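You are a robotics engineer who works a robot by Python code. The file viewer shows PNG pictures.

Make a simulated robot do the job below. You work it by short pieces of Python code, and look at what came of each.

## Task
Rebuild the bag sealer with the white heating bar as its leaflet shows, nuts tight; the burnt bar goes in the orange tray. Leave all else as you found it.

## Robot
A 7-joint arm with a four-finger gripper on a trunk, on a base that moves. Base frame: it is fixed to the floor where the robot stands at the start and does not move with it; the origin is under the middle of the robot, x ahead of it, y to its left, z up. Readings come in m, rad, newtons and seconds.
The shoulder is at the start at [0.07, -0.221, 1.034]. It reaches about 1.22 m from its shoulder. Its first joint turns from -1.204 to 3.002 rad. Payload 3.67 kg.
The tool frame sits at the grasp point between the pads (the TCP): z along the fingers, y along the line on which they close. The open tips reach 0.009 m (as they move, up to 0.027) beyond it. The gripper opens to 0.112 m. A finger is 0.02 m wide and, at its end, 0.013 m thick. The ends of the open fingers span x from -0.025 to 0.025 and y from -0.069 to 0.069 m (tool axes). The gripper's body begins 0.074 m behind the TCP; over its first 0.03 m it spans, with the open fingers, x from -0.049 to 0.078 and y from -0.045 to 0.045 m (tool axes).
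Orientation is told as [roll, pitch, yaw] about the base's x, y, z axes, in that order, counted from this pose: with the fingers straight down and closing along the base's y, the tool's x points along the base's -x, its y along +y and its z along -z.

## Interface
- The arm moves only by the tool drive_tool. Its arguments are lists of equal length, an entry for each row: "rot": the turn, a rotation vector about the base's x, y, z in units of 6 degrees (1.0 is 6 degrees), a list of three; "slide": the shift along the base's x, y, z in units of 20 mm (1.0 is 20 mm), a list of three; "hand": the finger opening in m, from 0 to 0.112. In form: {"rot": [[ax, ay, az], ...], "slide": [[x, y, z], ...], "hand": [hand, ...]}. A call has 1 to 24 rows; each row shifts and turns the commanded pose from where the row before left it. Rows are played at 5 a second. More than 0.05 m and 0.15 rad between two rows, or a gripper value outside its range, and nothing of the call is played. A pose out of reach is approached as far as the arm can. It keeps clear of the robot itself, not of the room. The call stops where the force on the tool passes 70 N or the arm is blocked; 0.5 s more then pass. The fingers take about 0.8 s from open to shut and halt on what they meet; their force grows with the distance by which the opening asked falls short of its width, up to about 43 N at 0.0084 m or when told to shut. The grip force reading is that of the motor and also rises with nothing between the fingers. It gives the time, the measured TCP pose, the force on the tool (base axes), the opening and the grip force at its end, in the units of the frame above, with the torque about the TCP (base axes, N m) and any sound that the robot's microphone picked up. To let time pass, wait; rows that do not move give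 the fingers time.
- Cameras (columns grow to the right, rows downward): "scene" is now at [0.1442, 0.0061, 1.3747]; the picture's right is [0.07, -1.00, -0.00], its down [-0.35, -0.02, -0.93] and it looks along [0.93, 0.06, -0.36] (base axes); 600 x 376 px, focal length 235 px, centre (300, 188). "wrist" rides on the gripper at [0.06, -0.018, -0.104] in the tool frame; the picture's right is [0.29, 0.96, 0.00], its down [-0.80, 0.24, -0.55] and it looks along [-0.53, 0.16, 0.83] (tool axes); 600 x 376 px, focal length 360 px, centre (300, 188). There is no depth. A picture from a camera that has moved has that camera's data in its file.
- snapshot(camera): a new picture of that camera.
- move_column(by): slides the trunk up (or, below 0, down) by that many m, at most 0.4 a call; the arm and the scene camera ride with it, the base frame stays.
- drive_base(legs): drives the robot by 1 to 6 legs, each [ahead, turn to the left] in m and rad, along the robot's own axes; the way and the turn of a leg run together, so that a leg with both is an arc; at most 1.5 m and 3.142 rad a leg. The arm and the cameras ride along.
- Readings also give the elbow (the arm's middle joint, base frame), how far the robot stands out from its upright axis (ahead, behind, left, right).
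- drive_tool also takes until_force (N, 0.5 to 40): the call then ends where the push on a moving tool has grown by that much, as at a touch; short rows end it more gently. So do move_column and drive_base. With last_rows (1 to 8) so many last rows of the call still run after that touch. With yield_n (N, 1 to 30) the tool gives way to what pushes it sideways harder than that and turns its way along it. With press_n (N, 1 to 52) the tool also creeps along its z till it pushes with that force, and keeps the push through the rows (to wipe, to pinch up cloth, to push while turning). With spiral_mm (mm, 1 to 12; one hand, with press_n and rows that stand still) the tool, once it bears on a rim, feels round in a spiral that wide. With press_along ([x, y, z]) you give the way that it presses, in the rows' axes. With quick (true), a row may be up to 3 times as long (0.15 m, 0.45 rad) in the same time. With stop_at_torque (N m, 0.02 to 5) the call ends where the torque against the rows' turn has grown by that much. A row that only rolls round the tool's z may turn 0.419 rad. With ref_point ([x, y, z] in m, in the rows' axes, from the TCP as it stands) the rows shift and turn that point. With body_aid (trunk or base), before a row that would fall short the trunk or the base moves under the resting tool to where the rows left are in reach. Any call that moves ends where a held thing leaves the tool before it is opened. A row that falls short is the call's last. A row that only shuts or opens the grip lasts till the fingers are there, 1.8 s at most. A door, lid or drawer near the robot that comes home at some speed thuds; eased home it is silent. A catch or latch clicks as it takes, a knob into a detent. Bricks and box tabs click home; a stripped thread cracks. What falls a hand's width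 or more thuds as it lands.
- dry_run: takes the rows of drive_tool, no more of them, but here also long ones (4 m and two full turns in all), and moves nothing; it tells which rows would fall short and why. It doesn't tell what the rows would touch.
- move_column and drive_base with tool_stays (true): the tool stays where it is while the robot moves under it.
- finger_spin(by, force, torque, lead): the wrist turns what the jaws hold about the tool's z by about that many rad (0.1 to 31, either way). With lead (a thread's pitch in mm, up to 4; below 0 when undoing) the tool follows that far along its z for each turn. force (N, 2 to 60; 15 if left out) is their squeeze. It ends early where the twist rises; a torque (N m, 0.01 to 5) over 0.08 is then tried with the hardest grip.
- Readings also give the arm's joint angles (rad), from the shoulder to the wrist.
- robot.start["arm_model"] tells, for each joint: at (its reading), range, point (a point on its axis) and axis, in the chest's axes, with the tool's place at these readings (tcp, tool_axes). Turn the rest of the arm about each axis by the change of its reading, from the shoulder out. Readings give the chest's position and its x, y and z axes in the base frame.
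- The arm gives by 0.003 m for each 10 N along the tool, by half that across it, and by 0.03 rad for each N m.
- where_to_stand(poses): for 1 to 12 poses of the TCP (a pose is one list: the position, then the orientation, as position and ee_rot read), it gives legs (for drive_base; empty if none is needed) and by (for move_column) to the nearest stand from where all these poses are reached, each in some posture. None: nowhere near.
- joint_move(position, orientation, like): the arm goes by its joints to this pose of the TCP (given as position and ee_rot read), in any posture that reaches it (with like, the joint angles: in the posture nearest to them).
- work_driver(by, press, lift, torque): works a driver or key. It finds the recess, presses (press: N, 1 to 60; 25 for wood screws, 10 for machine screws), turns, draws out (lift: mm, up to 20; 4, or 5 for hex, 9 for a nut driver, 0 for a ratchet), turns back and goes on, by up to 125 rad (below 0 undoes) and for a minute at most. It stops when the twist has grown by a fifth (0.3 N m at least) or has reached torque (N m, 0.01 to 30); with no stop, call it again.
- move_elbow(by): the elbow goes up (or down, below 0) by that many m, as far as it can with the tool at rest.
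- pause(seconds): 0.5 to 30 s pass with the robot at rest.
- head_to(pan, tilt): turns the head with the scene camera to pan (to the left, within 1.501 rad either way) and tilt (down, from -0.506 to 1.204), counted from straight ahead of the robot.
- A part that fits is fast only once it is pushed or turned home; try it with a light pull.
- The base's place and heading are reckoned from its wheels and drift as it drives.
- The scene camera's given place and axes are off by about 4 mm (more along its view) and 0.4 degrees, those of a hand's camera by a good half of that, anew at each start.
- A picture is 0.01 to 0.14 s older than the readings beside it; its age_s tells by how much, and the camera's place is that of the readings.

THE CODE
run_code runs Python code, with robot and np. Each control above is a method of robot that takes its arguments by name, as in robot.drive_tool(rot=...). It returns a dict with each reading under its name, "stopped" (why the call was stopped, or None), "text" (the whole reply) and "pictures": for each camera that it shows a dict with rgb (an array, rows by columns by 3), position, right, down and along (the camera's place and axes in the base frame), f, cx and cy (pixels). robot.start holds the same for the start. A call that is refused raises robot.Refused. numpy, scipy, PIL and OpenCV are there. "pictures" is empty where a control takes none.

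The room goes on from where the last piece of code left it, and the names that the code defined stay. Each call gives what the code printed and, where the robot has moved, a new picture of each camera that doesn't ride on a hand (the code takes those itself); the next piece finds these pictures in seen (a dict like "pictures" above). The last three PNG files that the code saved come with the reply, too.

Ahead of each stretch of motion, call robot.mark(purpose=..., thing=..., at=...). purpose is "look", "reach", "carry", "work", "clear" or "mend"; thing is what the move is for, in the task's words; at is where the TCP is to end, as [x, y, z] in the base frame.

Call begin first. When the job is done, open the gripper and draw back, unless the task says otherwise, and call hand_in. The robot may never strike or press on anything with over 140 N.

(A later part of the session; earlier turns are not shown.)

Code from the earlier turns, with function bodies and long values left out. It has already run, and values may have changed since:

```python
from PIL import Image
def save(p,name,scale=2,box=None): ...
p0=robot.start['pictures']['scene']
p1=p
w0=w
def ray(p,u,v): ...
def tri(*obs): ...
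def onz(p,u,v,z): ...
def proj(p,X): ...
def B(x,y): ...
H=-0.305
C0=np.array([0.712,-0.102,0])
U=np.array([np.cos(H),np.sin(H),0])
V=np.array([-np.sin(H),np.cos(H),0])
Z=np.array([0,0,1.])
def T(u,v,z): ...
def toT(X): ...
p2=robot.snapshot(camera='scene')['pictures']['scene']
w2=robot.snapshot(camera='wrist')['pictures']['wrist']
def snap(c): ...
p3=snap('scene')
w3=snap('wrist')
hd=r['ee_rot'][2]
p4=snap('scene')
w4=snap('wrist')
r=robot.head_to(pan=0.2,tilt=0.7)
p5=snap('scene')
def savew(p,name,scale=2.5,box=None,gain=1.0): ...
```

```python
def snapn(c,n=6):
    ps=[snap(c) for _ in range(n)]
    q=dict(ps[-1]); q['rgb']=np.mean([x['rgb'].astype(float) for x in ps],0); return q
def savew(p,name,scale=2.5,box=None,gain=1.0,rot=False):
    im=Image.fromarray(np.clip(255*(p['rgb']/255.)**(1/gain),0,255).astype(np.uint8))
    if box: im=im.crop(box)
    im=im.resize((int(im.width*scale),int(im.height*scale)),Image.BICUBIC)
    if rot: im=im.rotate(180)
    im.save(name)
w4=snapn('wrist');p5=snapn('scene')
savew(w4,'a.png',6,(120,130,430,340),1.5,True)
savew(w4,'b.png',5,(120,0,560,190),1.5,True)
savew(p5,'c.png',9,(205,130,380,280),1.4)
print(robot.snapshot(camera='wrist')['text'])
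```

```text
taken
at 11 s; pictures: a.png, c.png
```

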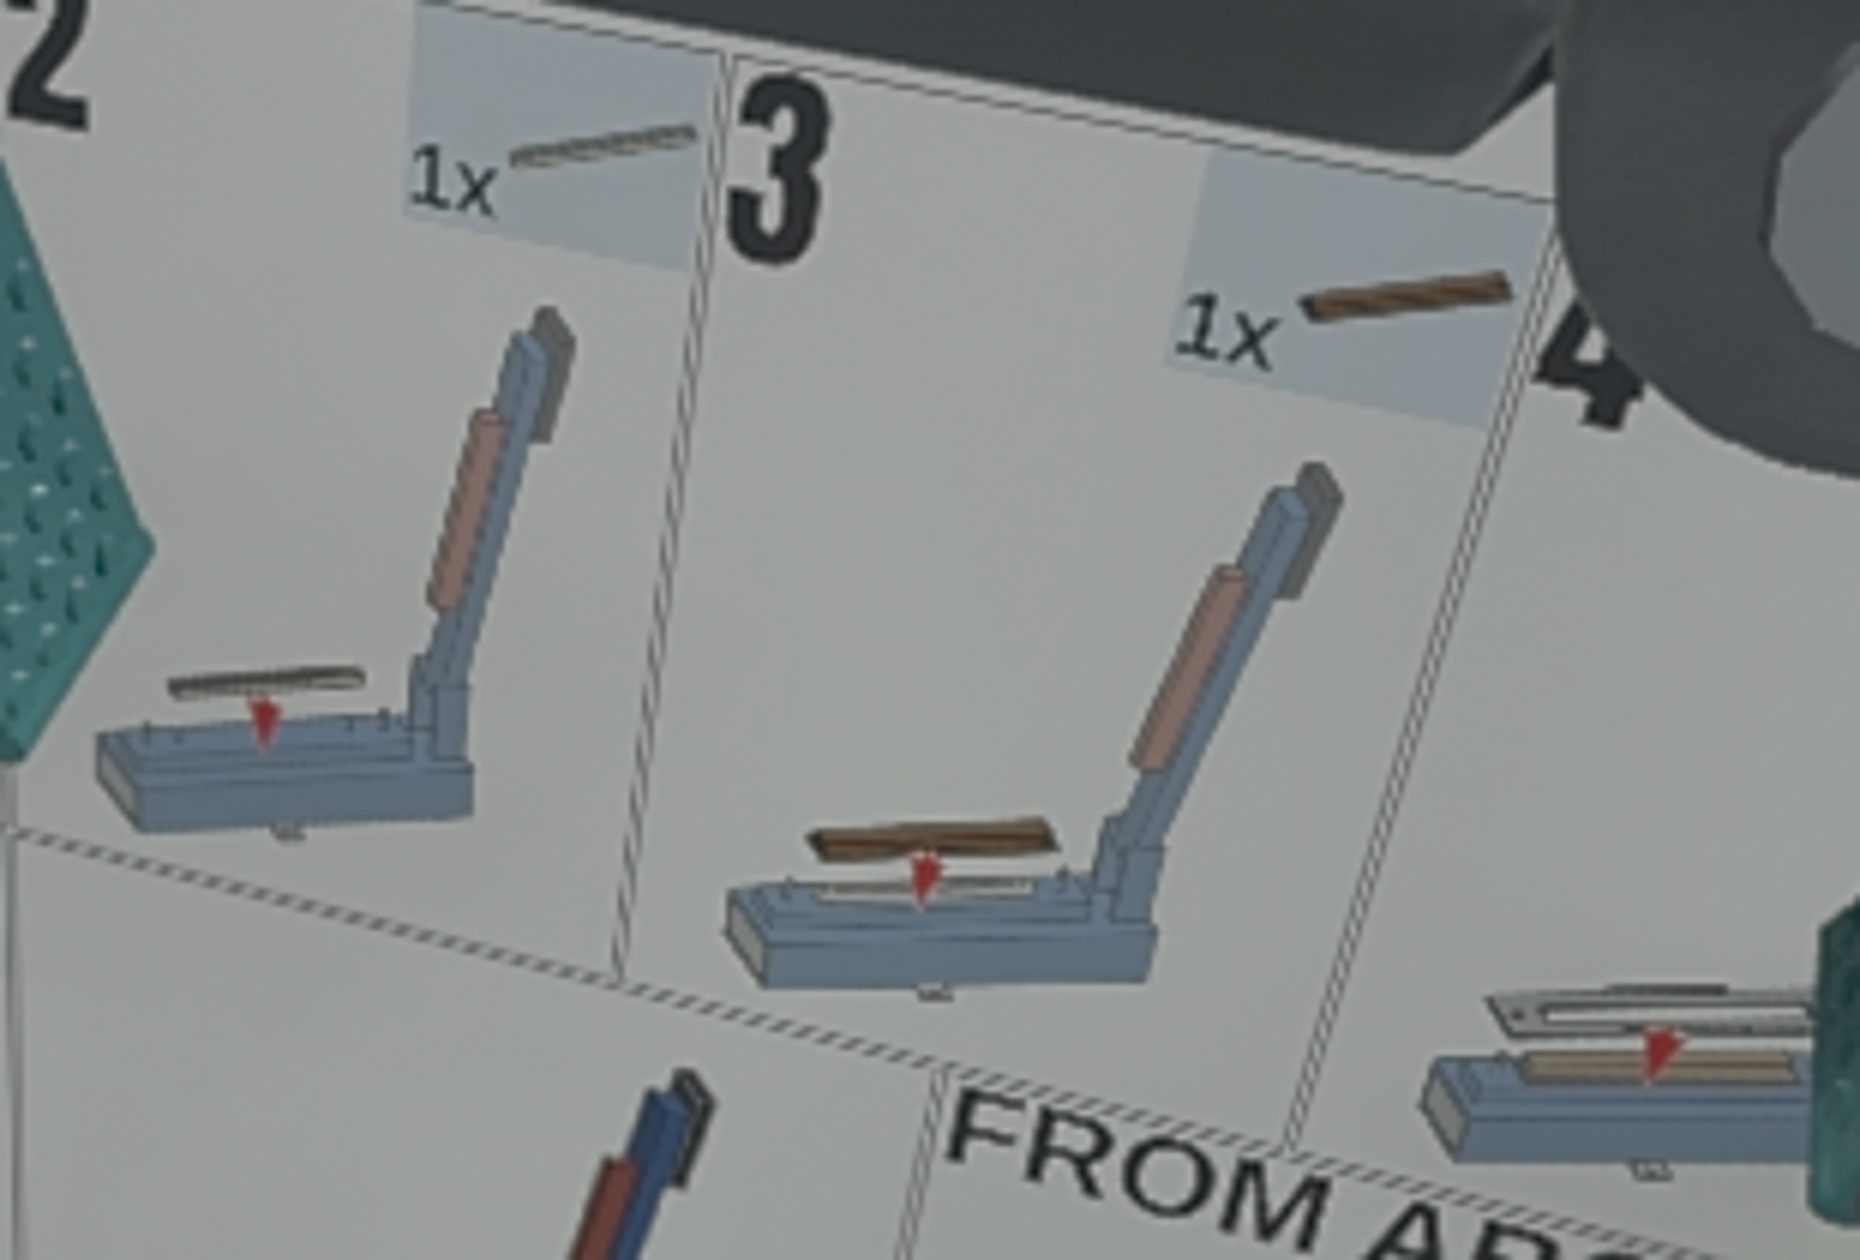

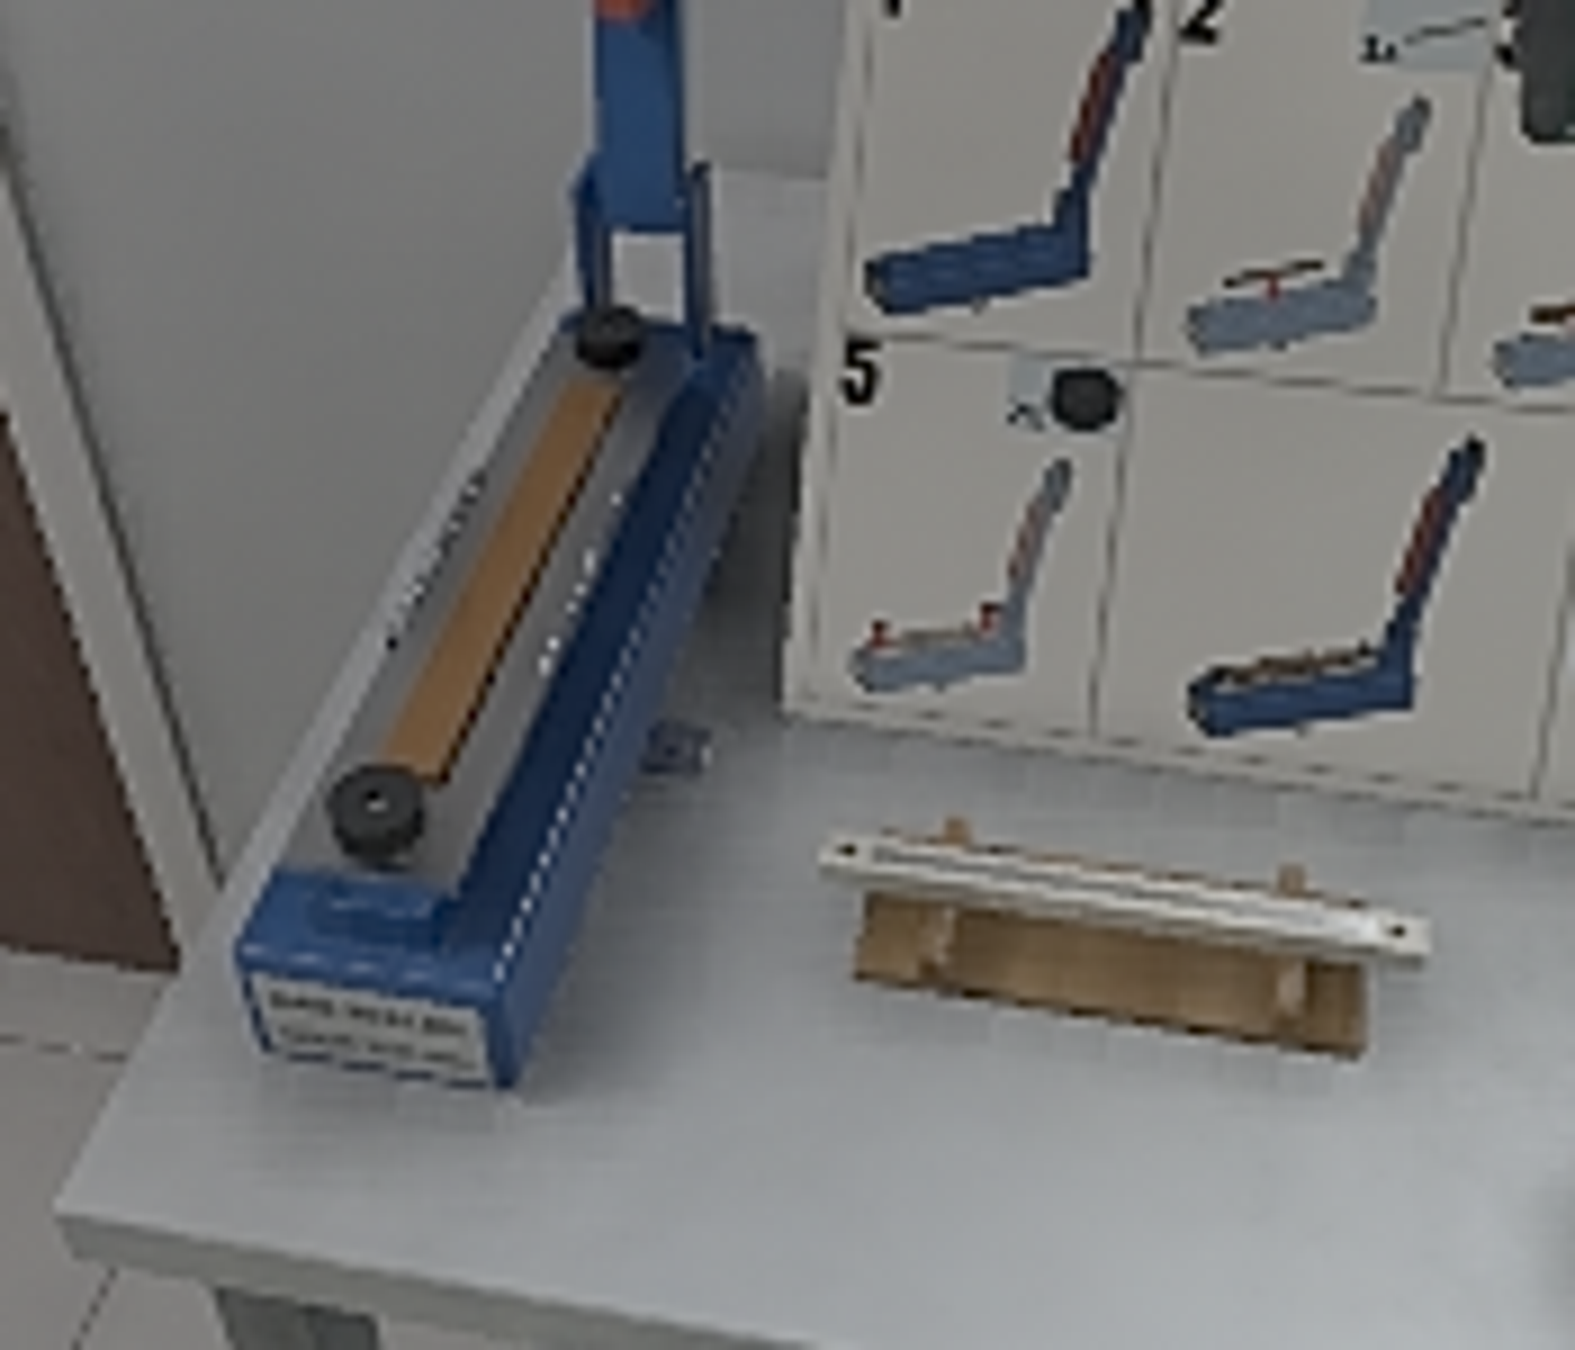

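View /workdir/runs/start0/b.png

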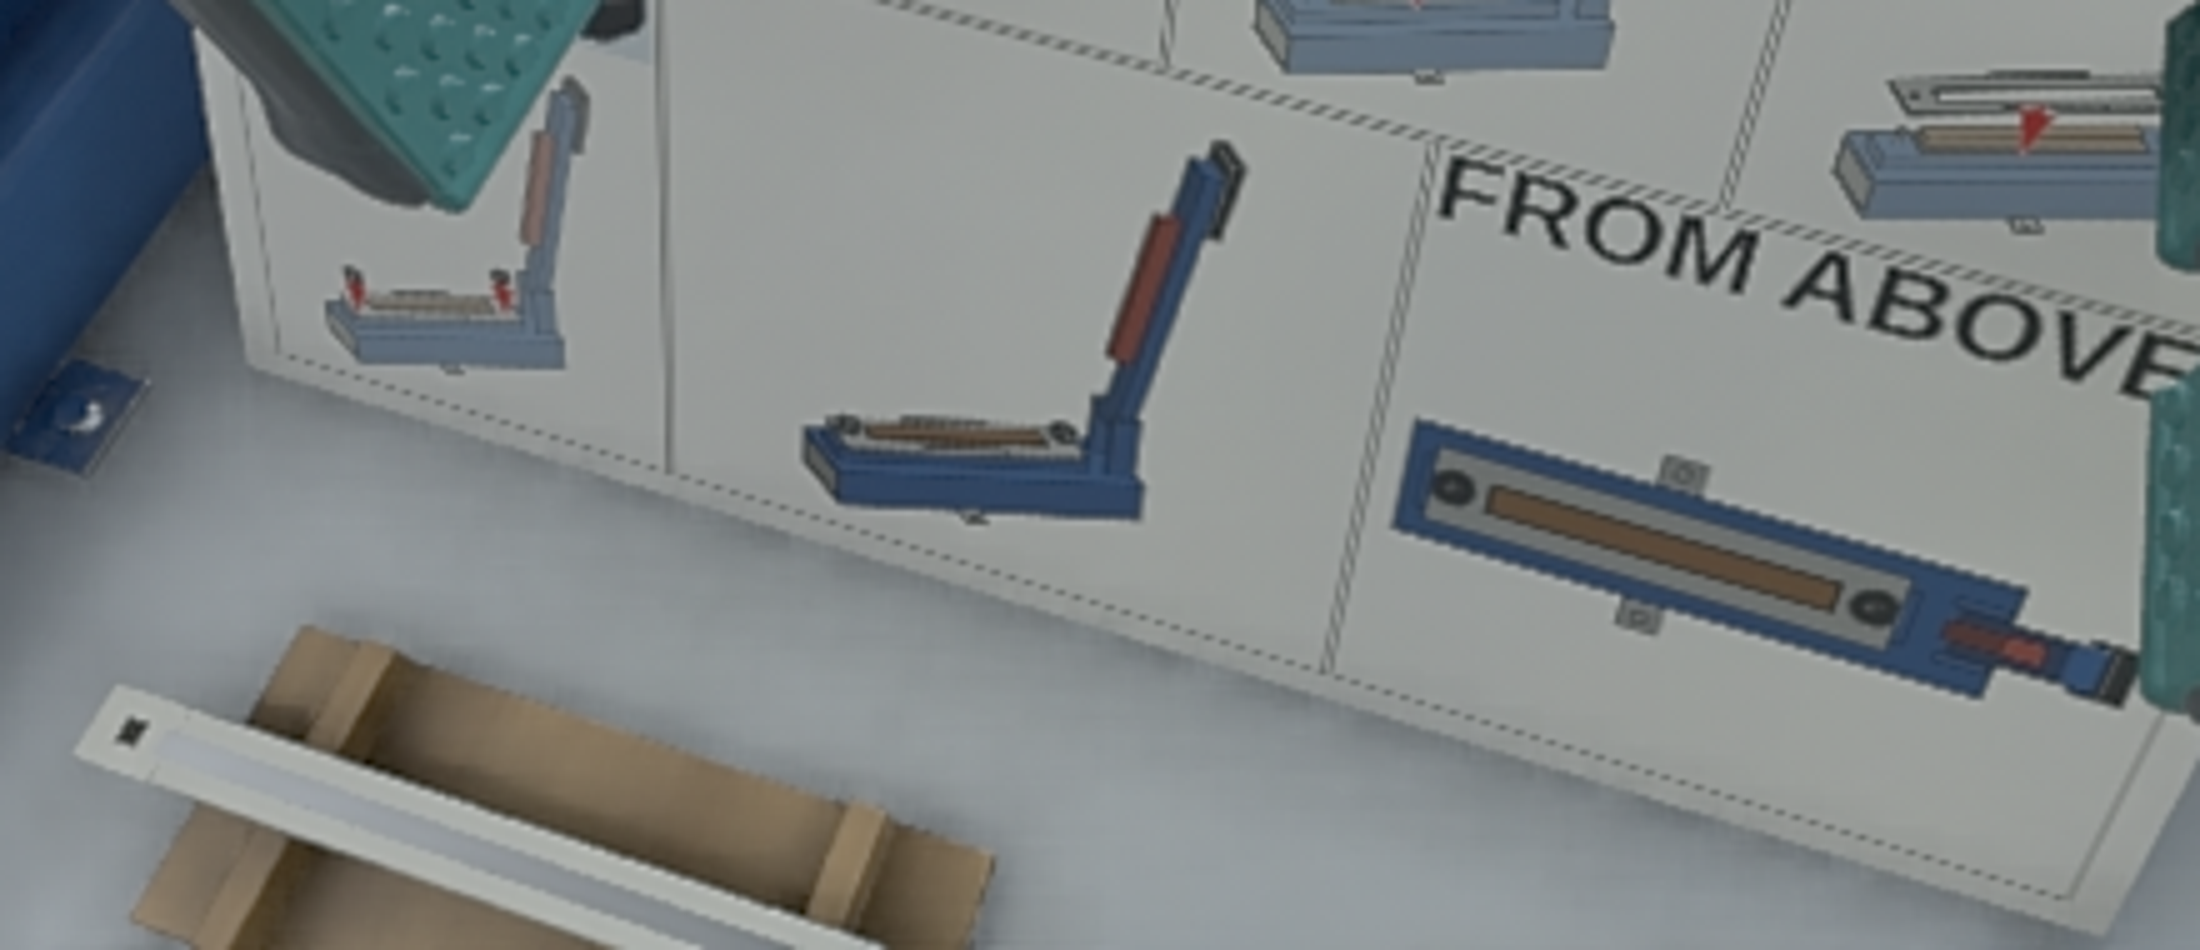

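```python
def Cc(x,y): return (205+x/9,130+y/9)
def tt(*o):
    x,res=tri(*o); return toT(x),res
print('hole L',tt((p5,*Cc(849,849)),(w4,1600/3,129/3)))
print('screw R',tt((p5,*Cc(676,745)),(w4,1630/3,322/3)))
print('leaf BL',tt((p5,*Cc(782,716)),(w4,1530/3,349/3)))
print('leaf BR',tt((p5,1293/3,686/3),(w4,419/3,8/3)))
print('nut F',tt((p5,*Cc(376,800)),(w0,172.7,169.5)), toT(onz(p5,*Cc(376,800),0.89)))
print('nut R',tt((p5,*Cc(610,328)),(p0,345+269/7,170+384/7)), toT(onz(p5,*Cc(610,328),0.89)))
for n,(x,y),z in [('corner',(55,1210),.8),('edge',(1000,1338),.8),('sealer FR',(515,1090),.8),('sealer FL',(262,1052),.8),('rack FL',(853,978),.8),('rack FR',(1362,1060),.8),('holeR',(1398,931),.835),('holeL',(849,849),.835)]:
    print(n,toT(onz(p5,*Cc(x,y),z)))
print('edge',toT(onz(p5,599,1002/3,.8)))
print('green',toT(onz(p5,1157/3,798/3,.83)),toT(onz(p5,1165/3,753/3,.83)))
print('leaf TL',tt((p5,903/3,337/3),(p1,*B(316,412))))
print('proof TL',tt((p5,1486/3,437/3),(p1,*B(1162,422))))
print('lever top',tt((p5,821/3,121/3),(p1,*B(95,78))))
print('tray',toT(onz(p5,1332/3,553/3,.8)),toT(onz(p5,1331/3,500/3,.83)))
savew(p3,'a.png',3,None,1.3); savew(p4,'c.png',3,None,1.3); savew(w0,'d.png',8,(80,80,250,280),1.6,True)
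```

```text
hole L (array([ 0.1502, -0.2012,  0.8268]), array([0.0022, 0.0022]))
screw R (array([ 0.209 , -0.1272,  0.7992]), array([0.0024, 0.0024]))
leaf BL (array([ 0.2286, -0.1608,  0.8017]), array([0.0016, 0.0016]))
leaf BR (array([ 0.2263, -0.5811,  0.8072]), array([0.0025, 0.0025]))
nut F (array([ 0.0812, -0.0798,  0.9046]), array([0.0025, 0.0025])) [ 0.0903 -0.073   0.89  ]
nut R (array([ 0.3212, -0.0763,  0.8988]), array([0.0017, 0.0017])) [ 0.3308 -0.0735  0.89  ]
corner [-0.002  0.003  0.8  ]
edge [ 0.011  -0.2691  0.8   ]
sealer FR [ 0.0621 -0.1142  0.8   ]
sealer FL [ 0.0605 -0.0336  0.8   ]
rack FL [ 0.1226 -0.2064  0.8   ]
rack FR [ 0.122  -0.3652  0.8   ]
holeR [ 0.1449 -0.3704  0.835 ]
holeL [ 0.1451 -0.2008  0.835 ]
edge [ 0.002  -0.8594  0.8   ]
green [ 0.0592 -0.4315  0.83  ] [ 0.1049 -0.4418  0.83  ]
leaf TL (array([ 0.3447, -0.1666,  1.0789]), array([0.0005, 0.0005]))
proof TL (array([ 0.3697, -0.7074,  1.016 ]), array([0.0027, 0.0027]))
lever top (array([ 0.407 , -0.0812,  1.2425]), array([0.001, 0.001]))
tray [ 0.4634 -0.676   0.8   ] [ 0.5349 -0.6816  0.83  ]
at 11 s; pictures: a.png, c.png, d.png
```

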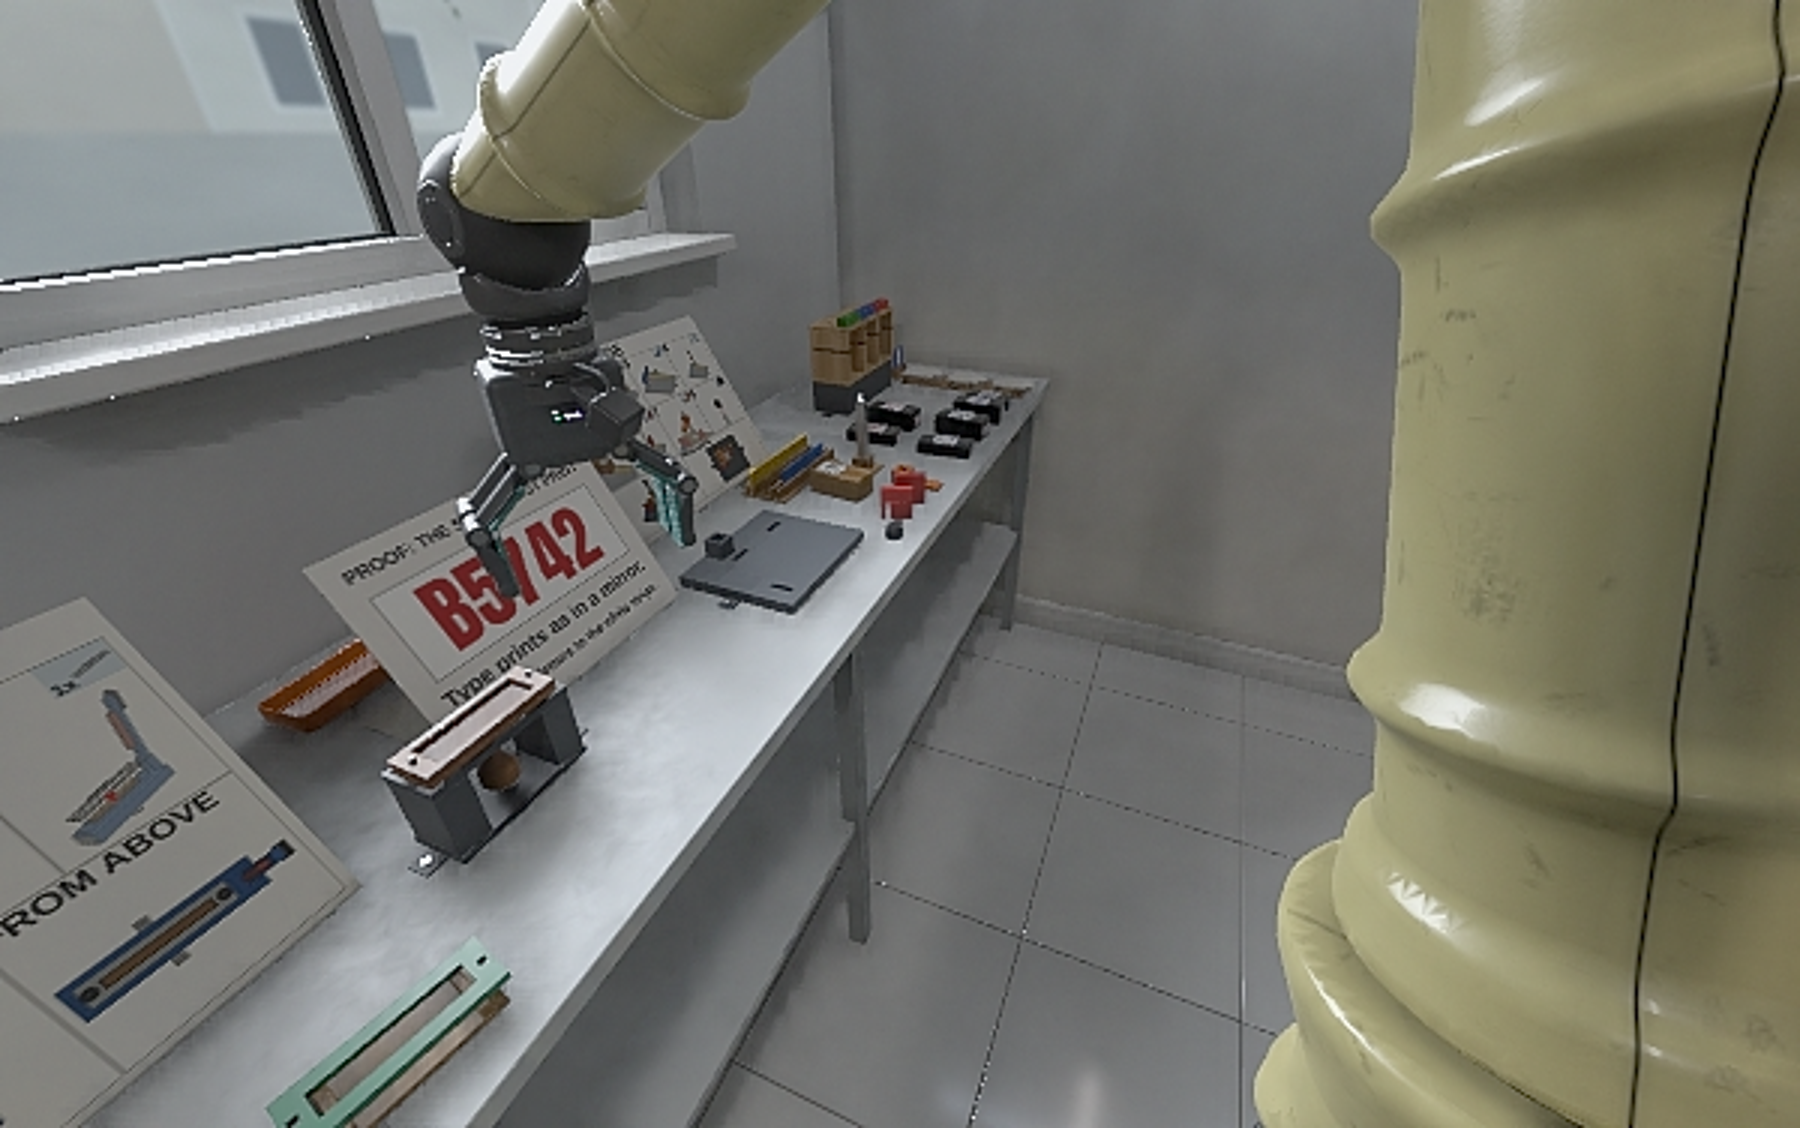

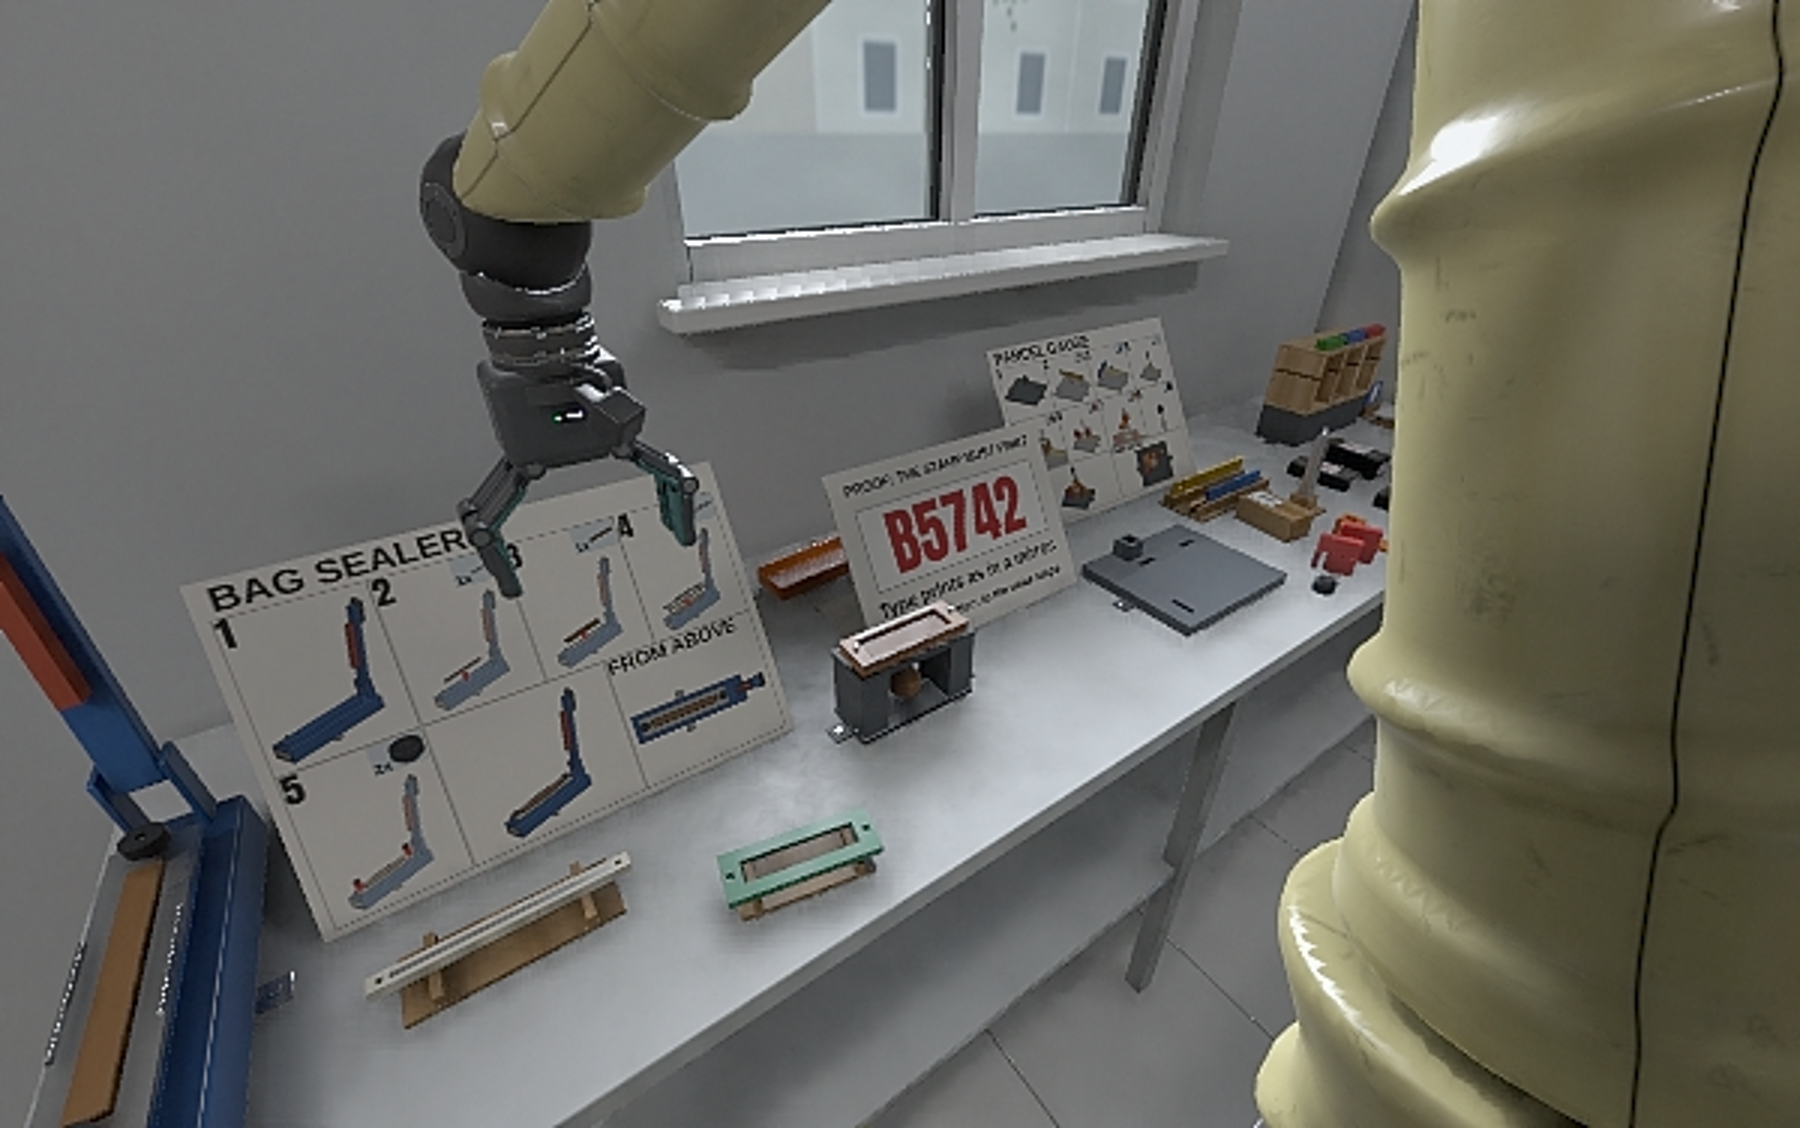

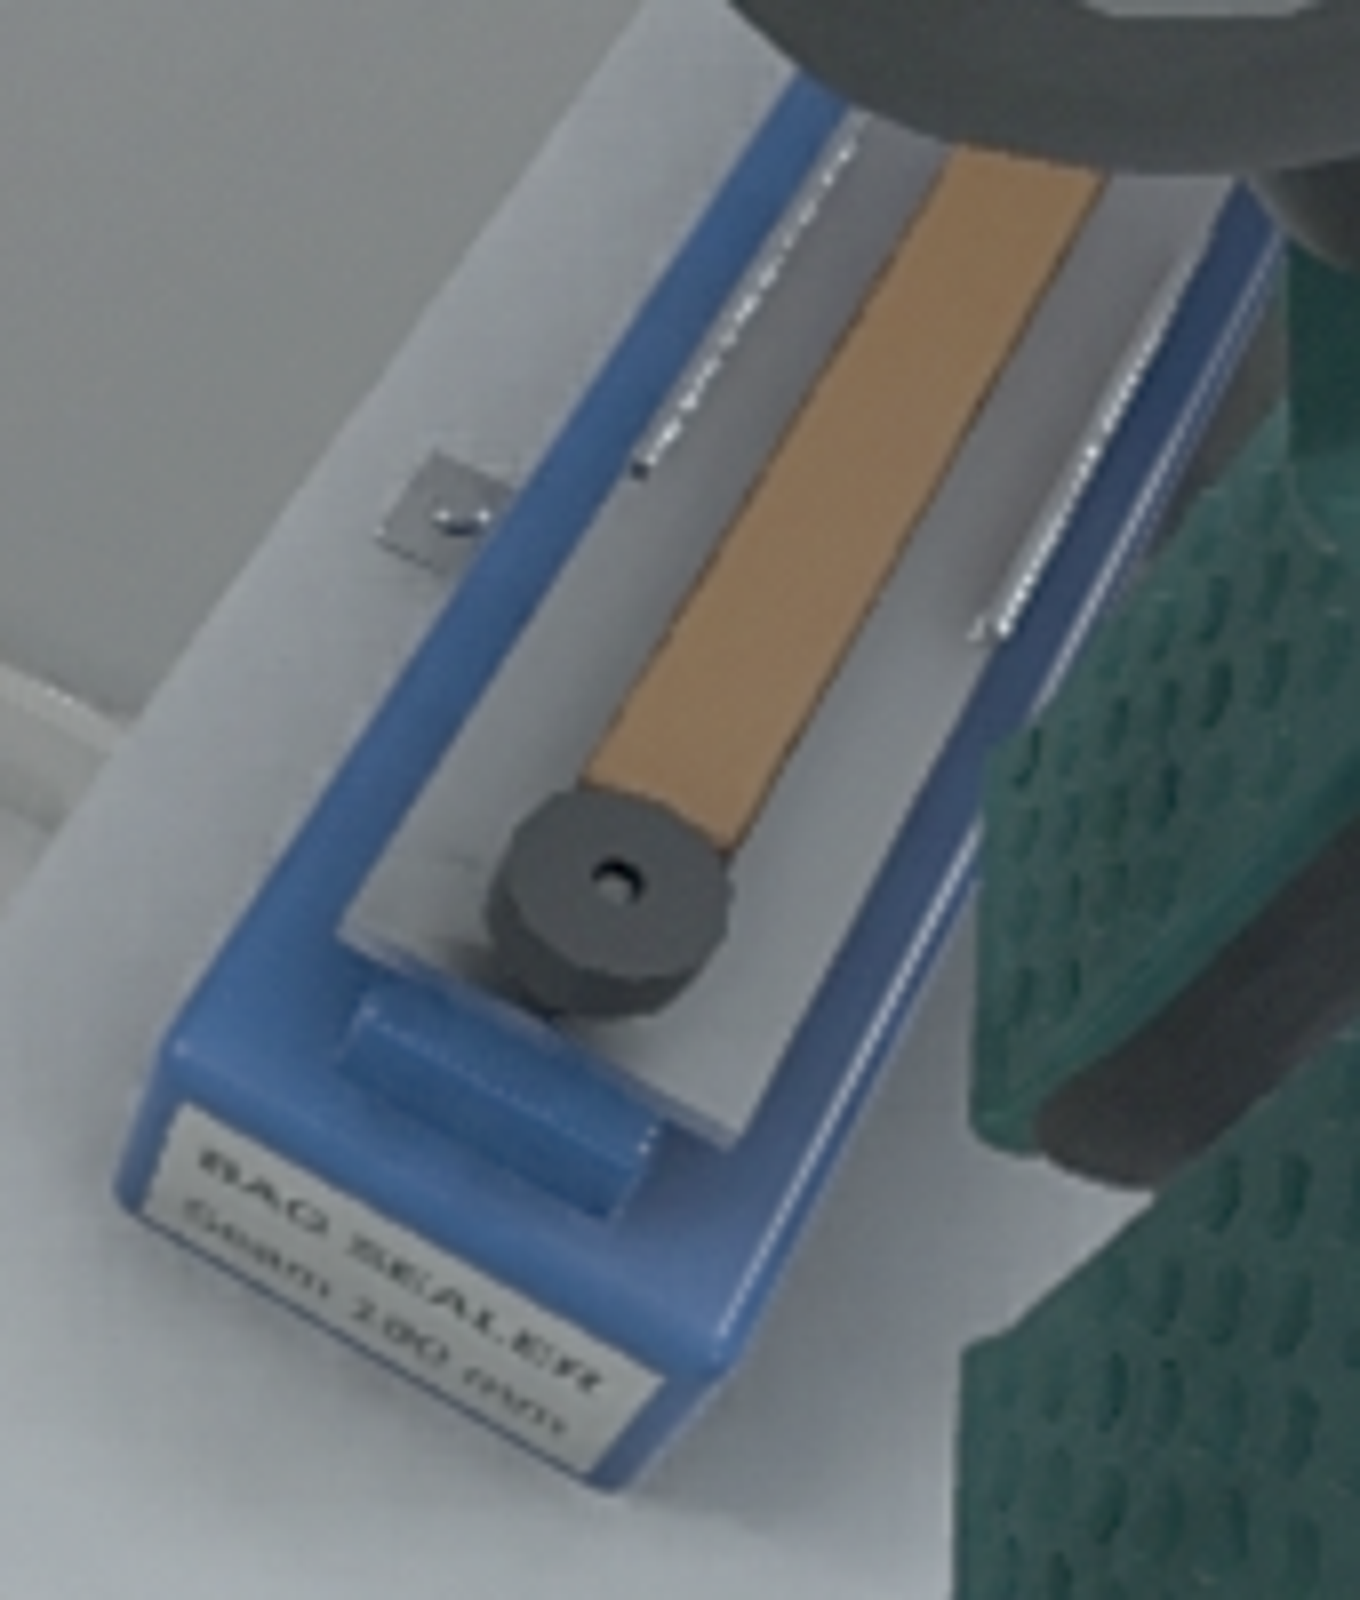

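```python
def onv(p,u,v,vv):
    o,d=ray(p,u,v);o2=toT(o);return toT(o+d*(vv-o2[1])/(d@V))
savew(p4,'a.png',8,(0,150,130,376),1.5)
savew(p5,'c.png',9,(240,25,320,190),1.5)
vv=-0.075
print(onv(p5,*Cc(376,800),vv),onv(p5,*Cc(610,328),vv))
print('pad',onv(p5,821/3,396/3,vv),onv(p5,818/3,203/3,vv),'top',onv(p5,821/3,121/3,vv),'bottom',onv(p5,*Cc(640,230),vv))
print(onv(p4,139/3,836/3,vv))
```

```text
[ 0.0868 -0.075   0.8941] [ 0.3266 -0.075   0.8931]
pad [ 0.3652 -0.075   0.9989] [ 0.4019 -0.075   1.1766] top [ 0.4283 -0.075   1.2383] bottom [ 0.3717 -0.075   0.9076]
[ 0.3281 -0.075   0.8938]
at 11 s; pictures: a.png, c.png
```

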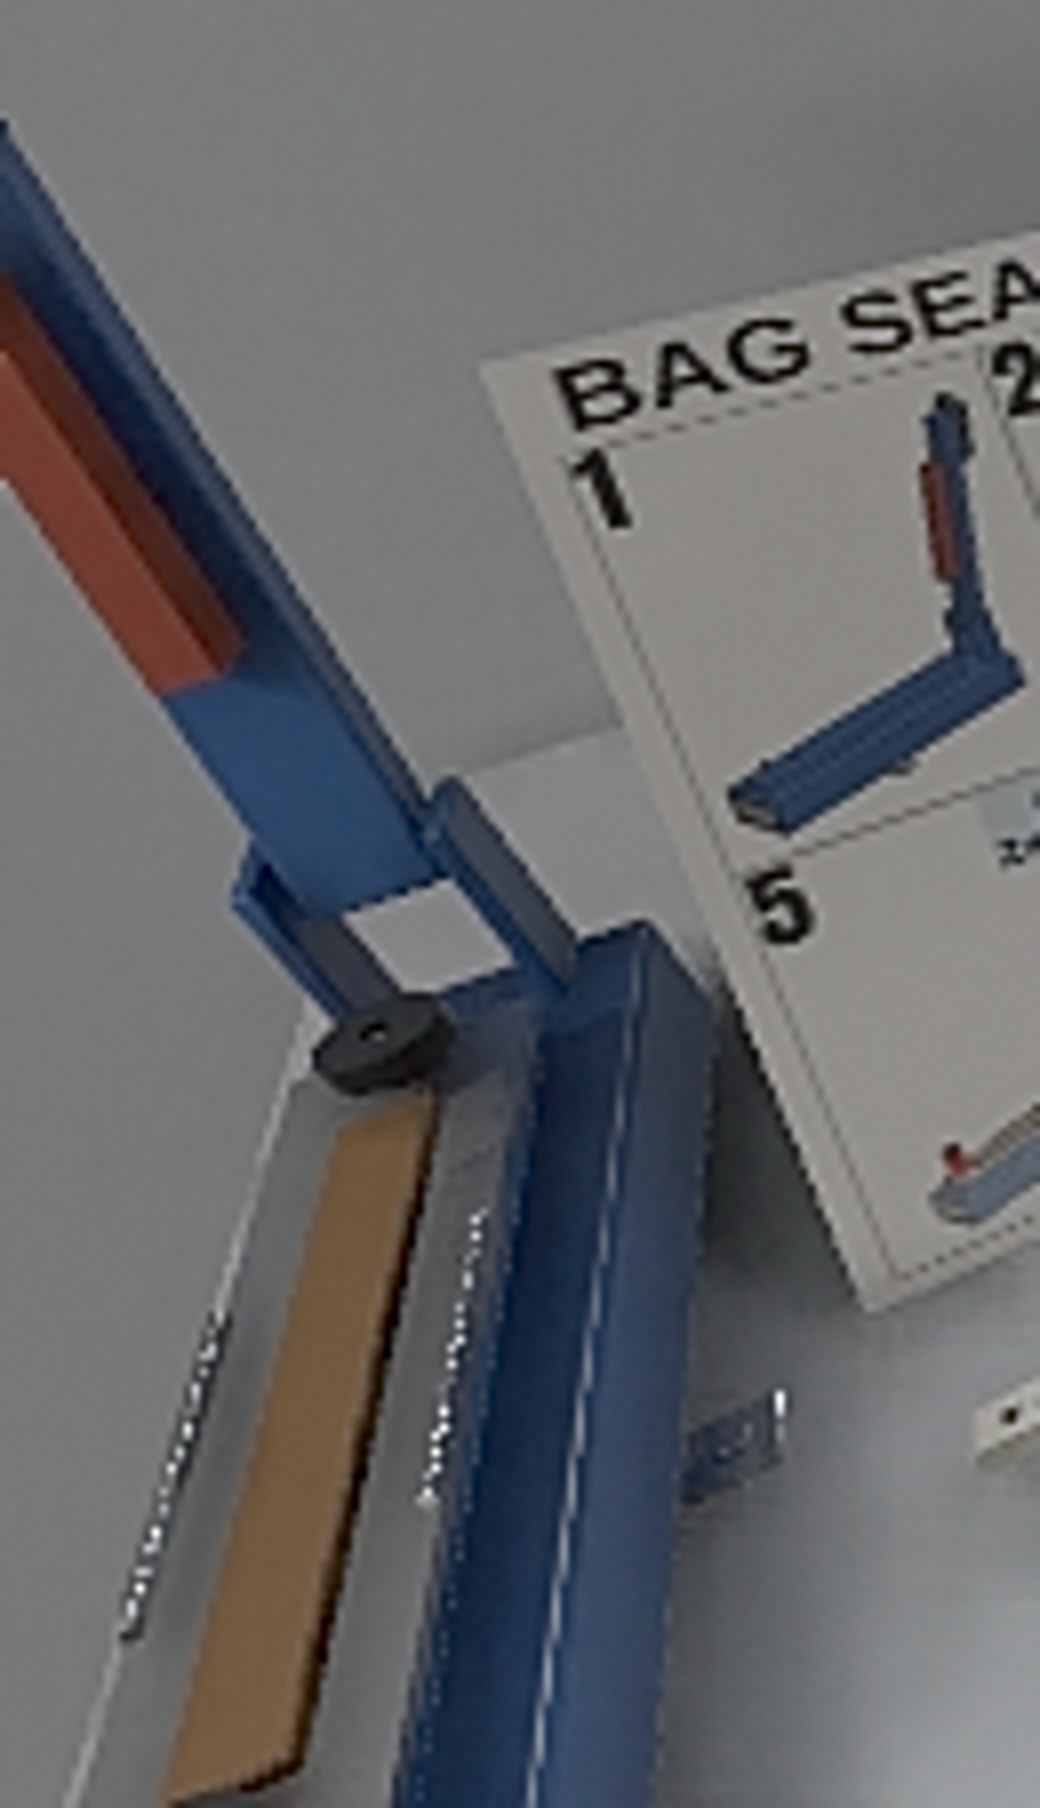

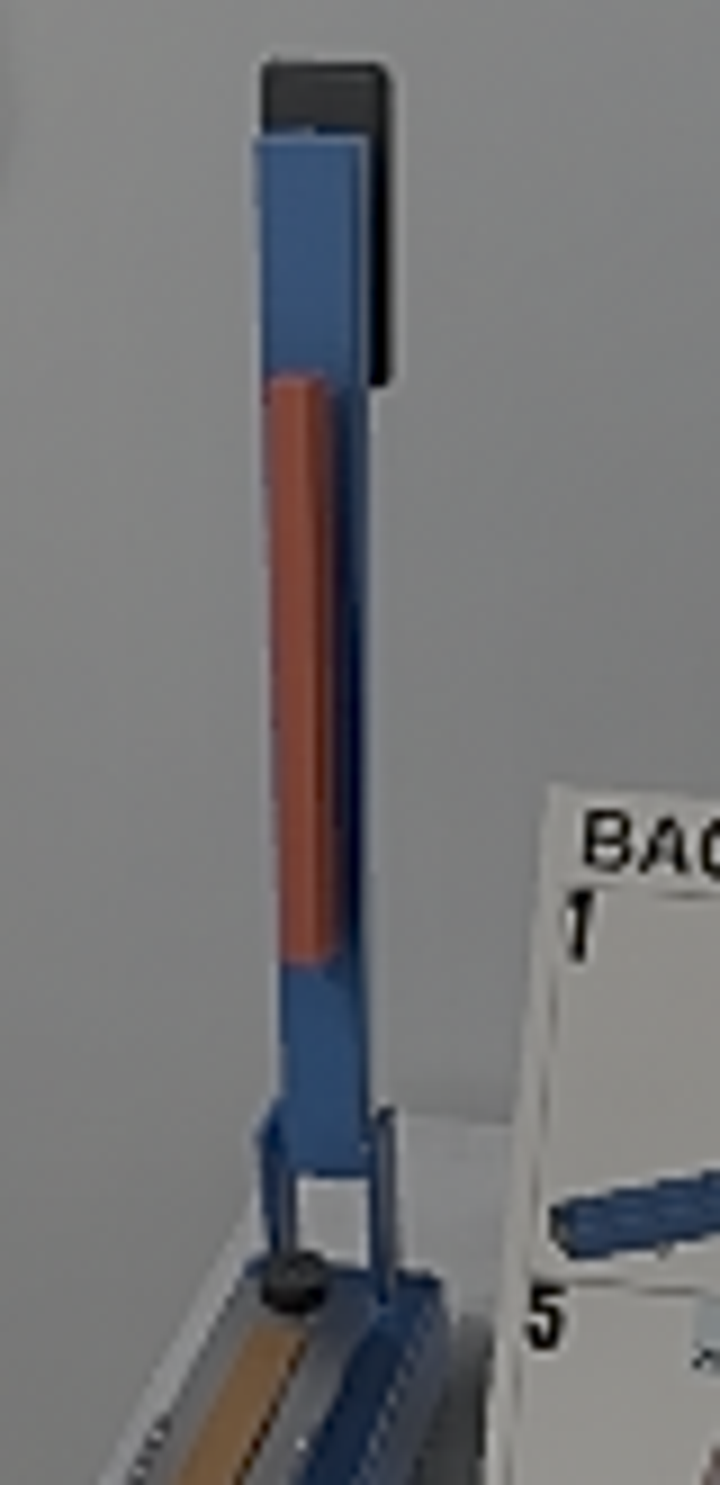

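```python
from scipy.spatial.transform import Rotation as Rot, Slerp
R0=np.diag([-1.,1,-1])
last=r
def Rof(rpy): return Rot.from_euler('xyz',rpy)
def RT(yaw=0,pitch=0,roll=0): return Rot.from_euler('xyz',[roll,pitch,H+yaw])
def state(r=None):
    r=r or last
    e=np.array(r['ee_rot']); f=np.array(r['force'])
    print('t',r['time'],'uvz',toT(r['position']),'rpy',e-[0,0,H],'F',np.round([f@U,f@V,f[2]],1),'Tq',r['ft_torque'],'w',r['grip_width'],'gf',r['gripper_force'],'stop',r['stopped'])
    extra=[l for l in r['text'].split('\n') if l.split(':')[0] not in ('time','position','ee_rot','force','ft_torque','grip_width','gripper_force','elbow','trunk travel left (down, up)','robot x, y, heading','stands out','chest position','chest axes','head pan, tilt')]
    print('   ',extra)
def plan(wps,vmax=0.035,wmax=0.13,hand0=None,nmin=2,blend=0.02,start=None):
    """wps: list of (uvz, Rotation, hand). eased rows through the waypoints"""
    st=start or last
    P=[np.array(st['position'])];Rs=[Rof(st['ee_rot'])];Hs=[handcmd if hand0 is None else hand0]
    for p_,R_,h_ in wps:
        P.append(T(*p_));Rs.append(Rs[-1] if R_ is None else R_);Hs.append(Hs[-1] if h_ is None else h_)
    L=[max(np.linalg.norm(P[i+1]-P[i])/vmax,(Rs[i+1]*Rs[i].inv()).magnitude()/wmax,1e-3) for i in range(len(wps))]
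    S=np.r_[0,np.cumsum(L)]
    n=max(nmin,int(np.ceil(S[-1]+2*min(1,S[-1]/1.5))))
    wgt=np.array([min(1,(i+1)/3,(n-i)/3) for i in range(n)]); 
    while S[-1]*wgt.max()/wgt.sum()>1.05:
        n+=1; wgt=np.array([min(1,(i+1)/3,(n-i)/3) for i in range(n)])
    s=np.r_[0,np.cumsum(wgt)]/wgt.sum()*S[-1]; s=np.clip(s,0,S[-1])
    PP=np.stack([np.interp(s,S,np.array(P)[:,k]) for k in range(3)],1)
    RR=Slerp(S,Rot.concatenate(Rs))(s); HH=np.interp(s,S,Hs)
    return dict(rot=[((RR[i+1]*RR[i].inv()).as_rotvec()/np.radians(6)).tolist() for i in range(n)],slide=(np.diff(PP,axis=0)/0.02).tolist(),hand=[float(h) for h in HH[1:]])
handcmd=0.112
def play(rows,**kw):
    global last,handcmd
    n=len(rows['hand'])
    for i in range(0,n,24):
        last=robot.drive_tool(**{k:v[i:i+24] for k,v in rows.items()},**kw)
        handcmd=rows['hand'][min(n,i+24)-1]
        if last['stopped']: break
    state(); return last
def go(wps,vmax=0.035,wmax=0.13,nmin=2,**kw): return play(plan(wps,vmax,wmax,nmin=nmin),**kw)
def mark(purpose,thing,uvz): robot.mark(purpose=purpose,thing=thing,at=[float(x) for x in T(*uvz)])
mark('reach','front nut',(0.087,-0.075,0.907))
go([((0.11,-0.17,1.06),RT(),0.09),((0.087,-0.075,1.0),RT(),0.075)])
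w5=snapn('wrist'); savew(w5,'a.png',3,None,1.5)
p6=snapn('scene'); savew(p6,'b.png',6,(150,20,400,280),1.5)
```

```text
t 13.8 uvz [ 0.0864 -0.0765  1.001 ] rpy [-0.003  0.002 -0.003] F [ 0.1  0.4 -0.5] Tq [0.0, 0.01, -0.02] w 0.0753 gf 0.1 stop None
    ['joint angles: [2.714, -0.157, 0.885, 1.859, -0.295, -0.915, 1.052]', "joints allow a turn about the tool's z of: [0.698, -4.712]"]
at 14 s; pictures: scene, a.png, b.png
```

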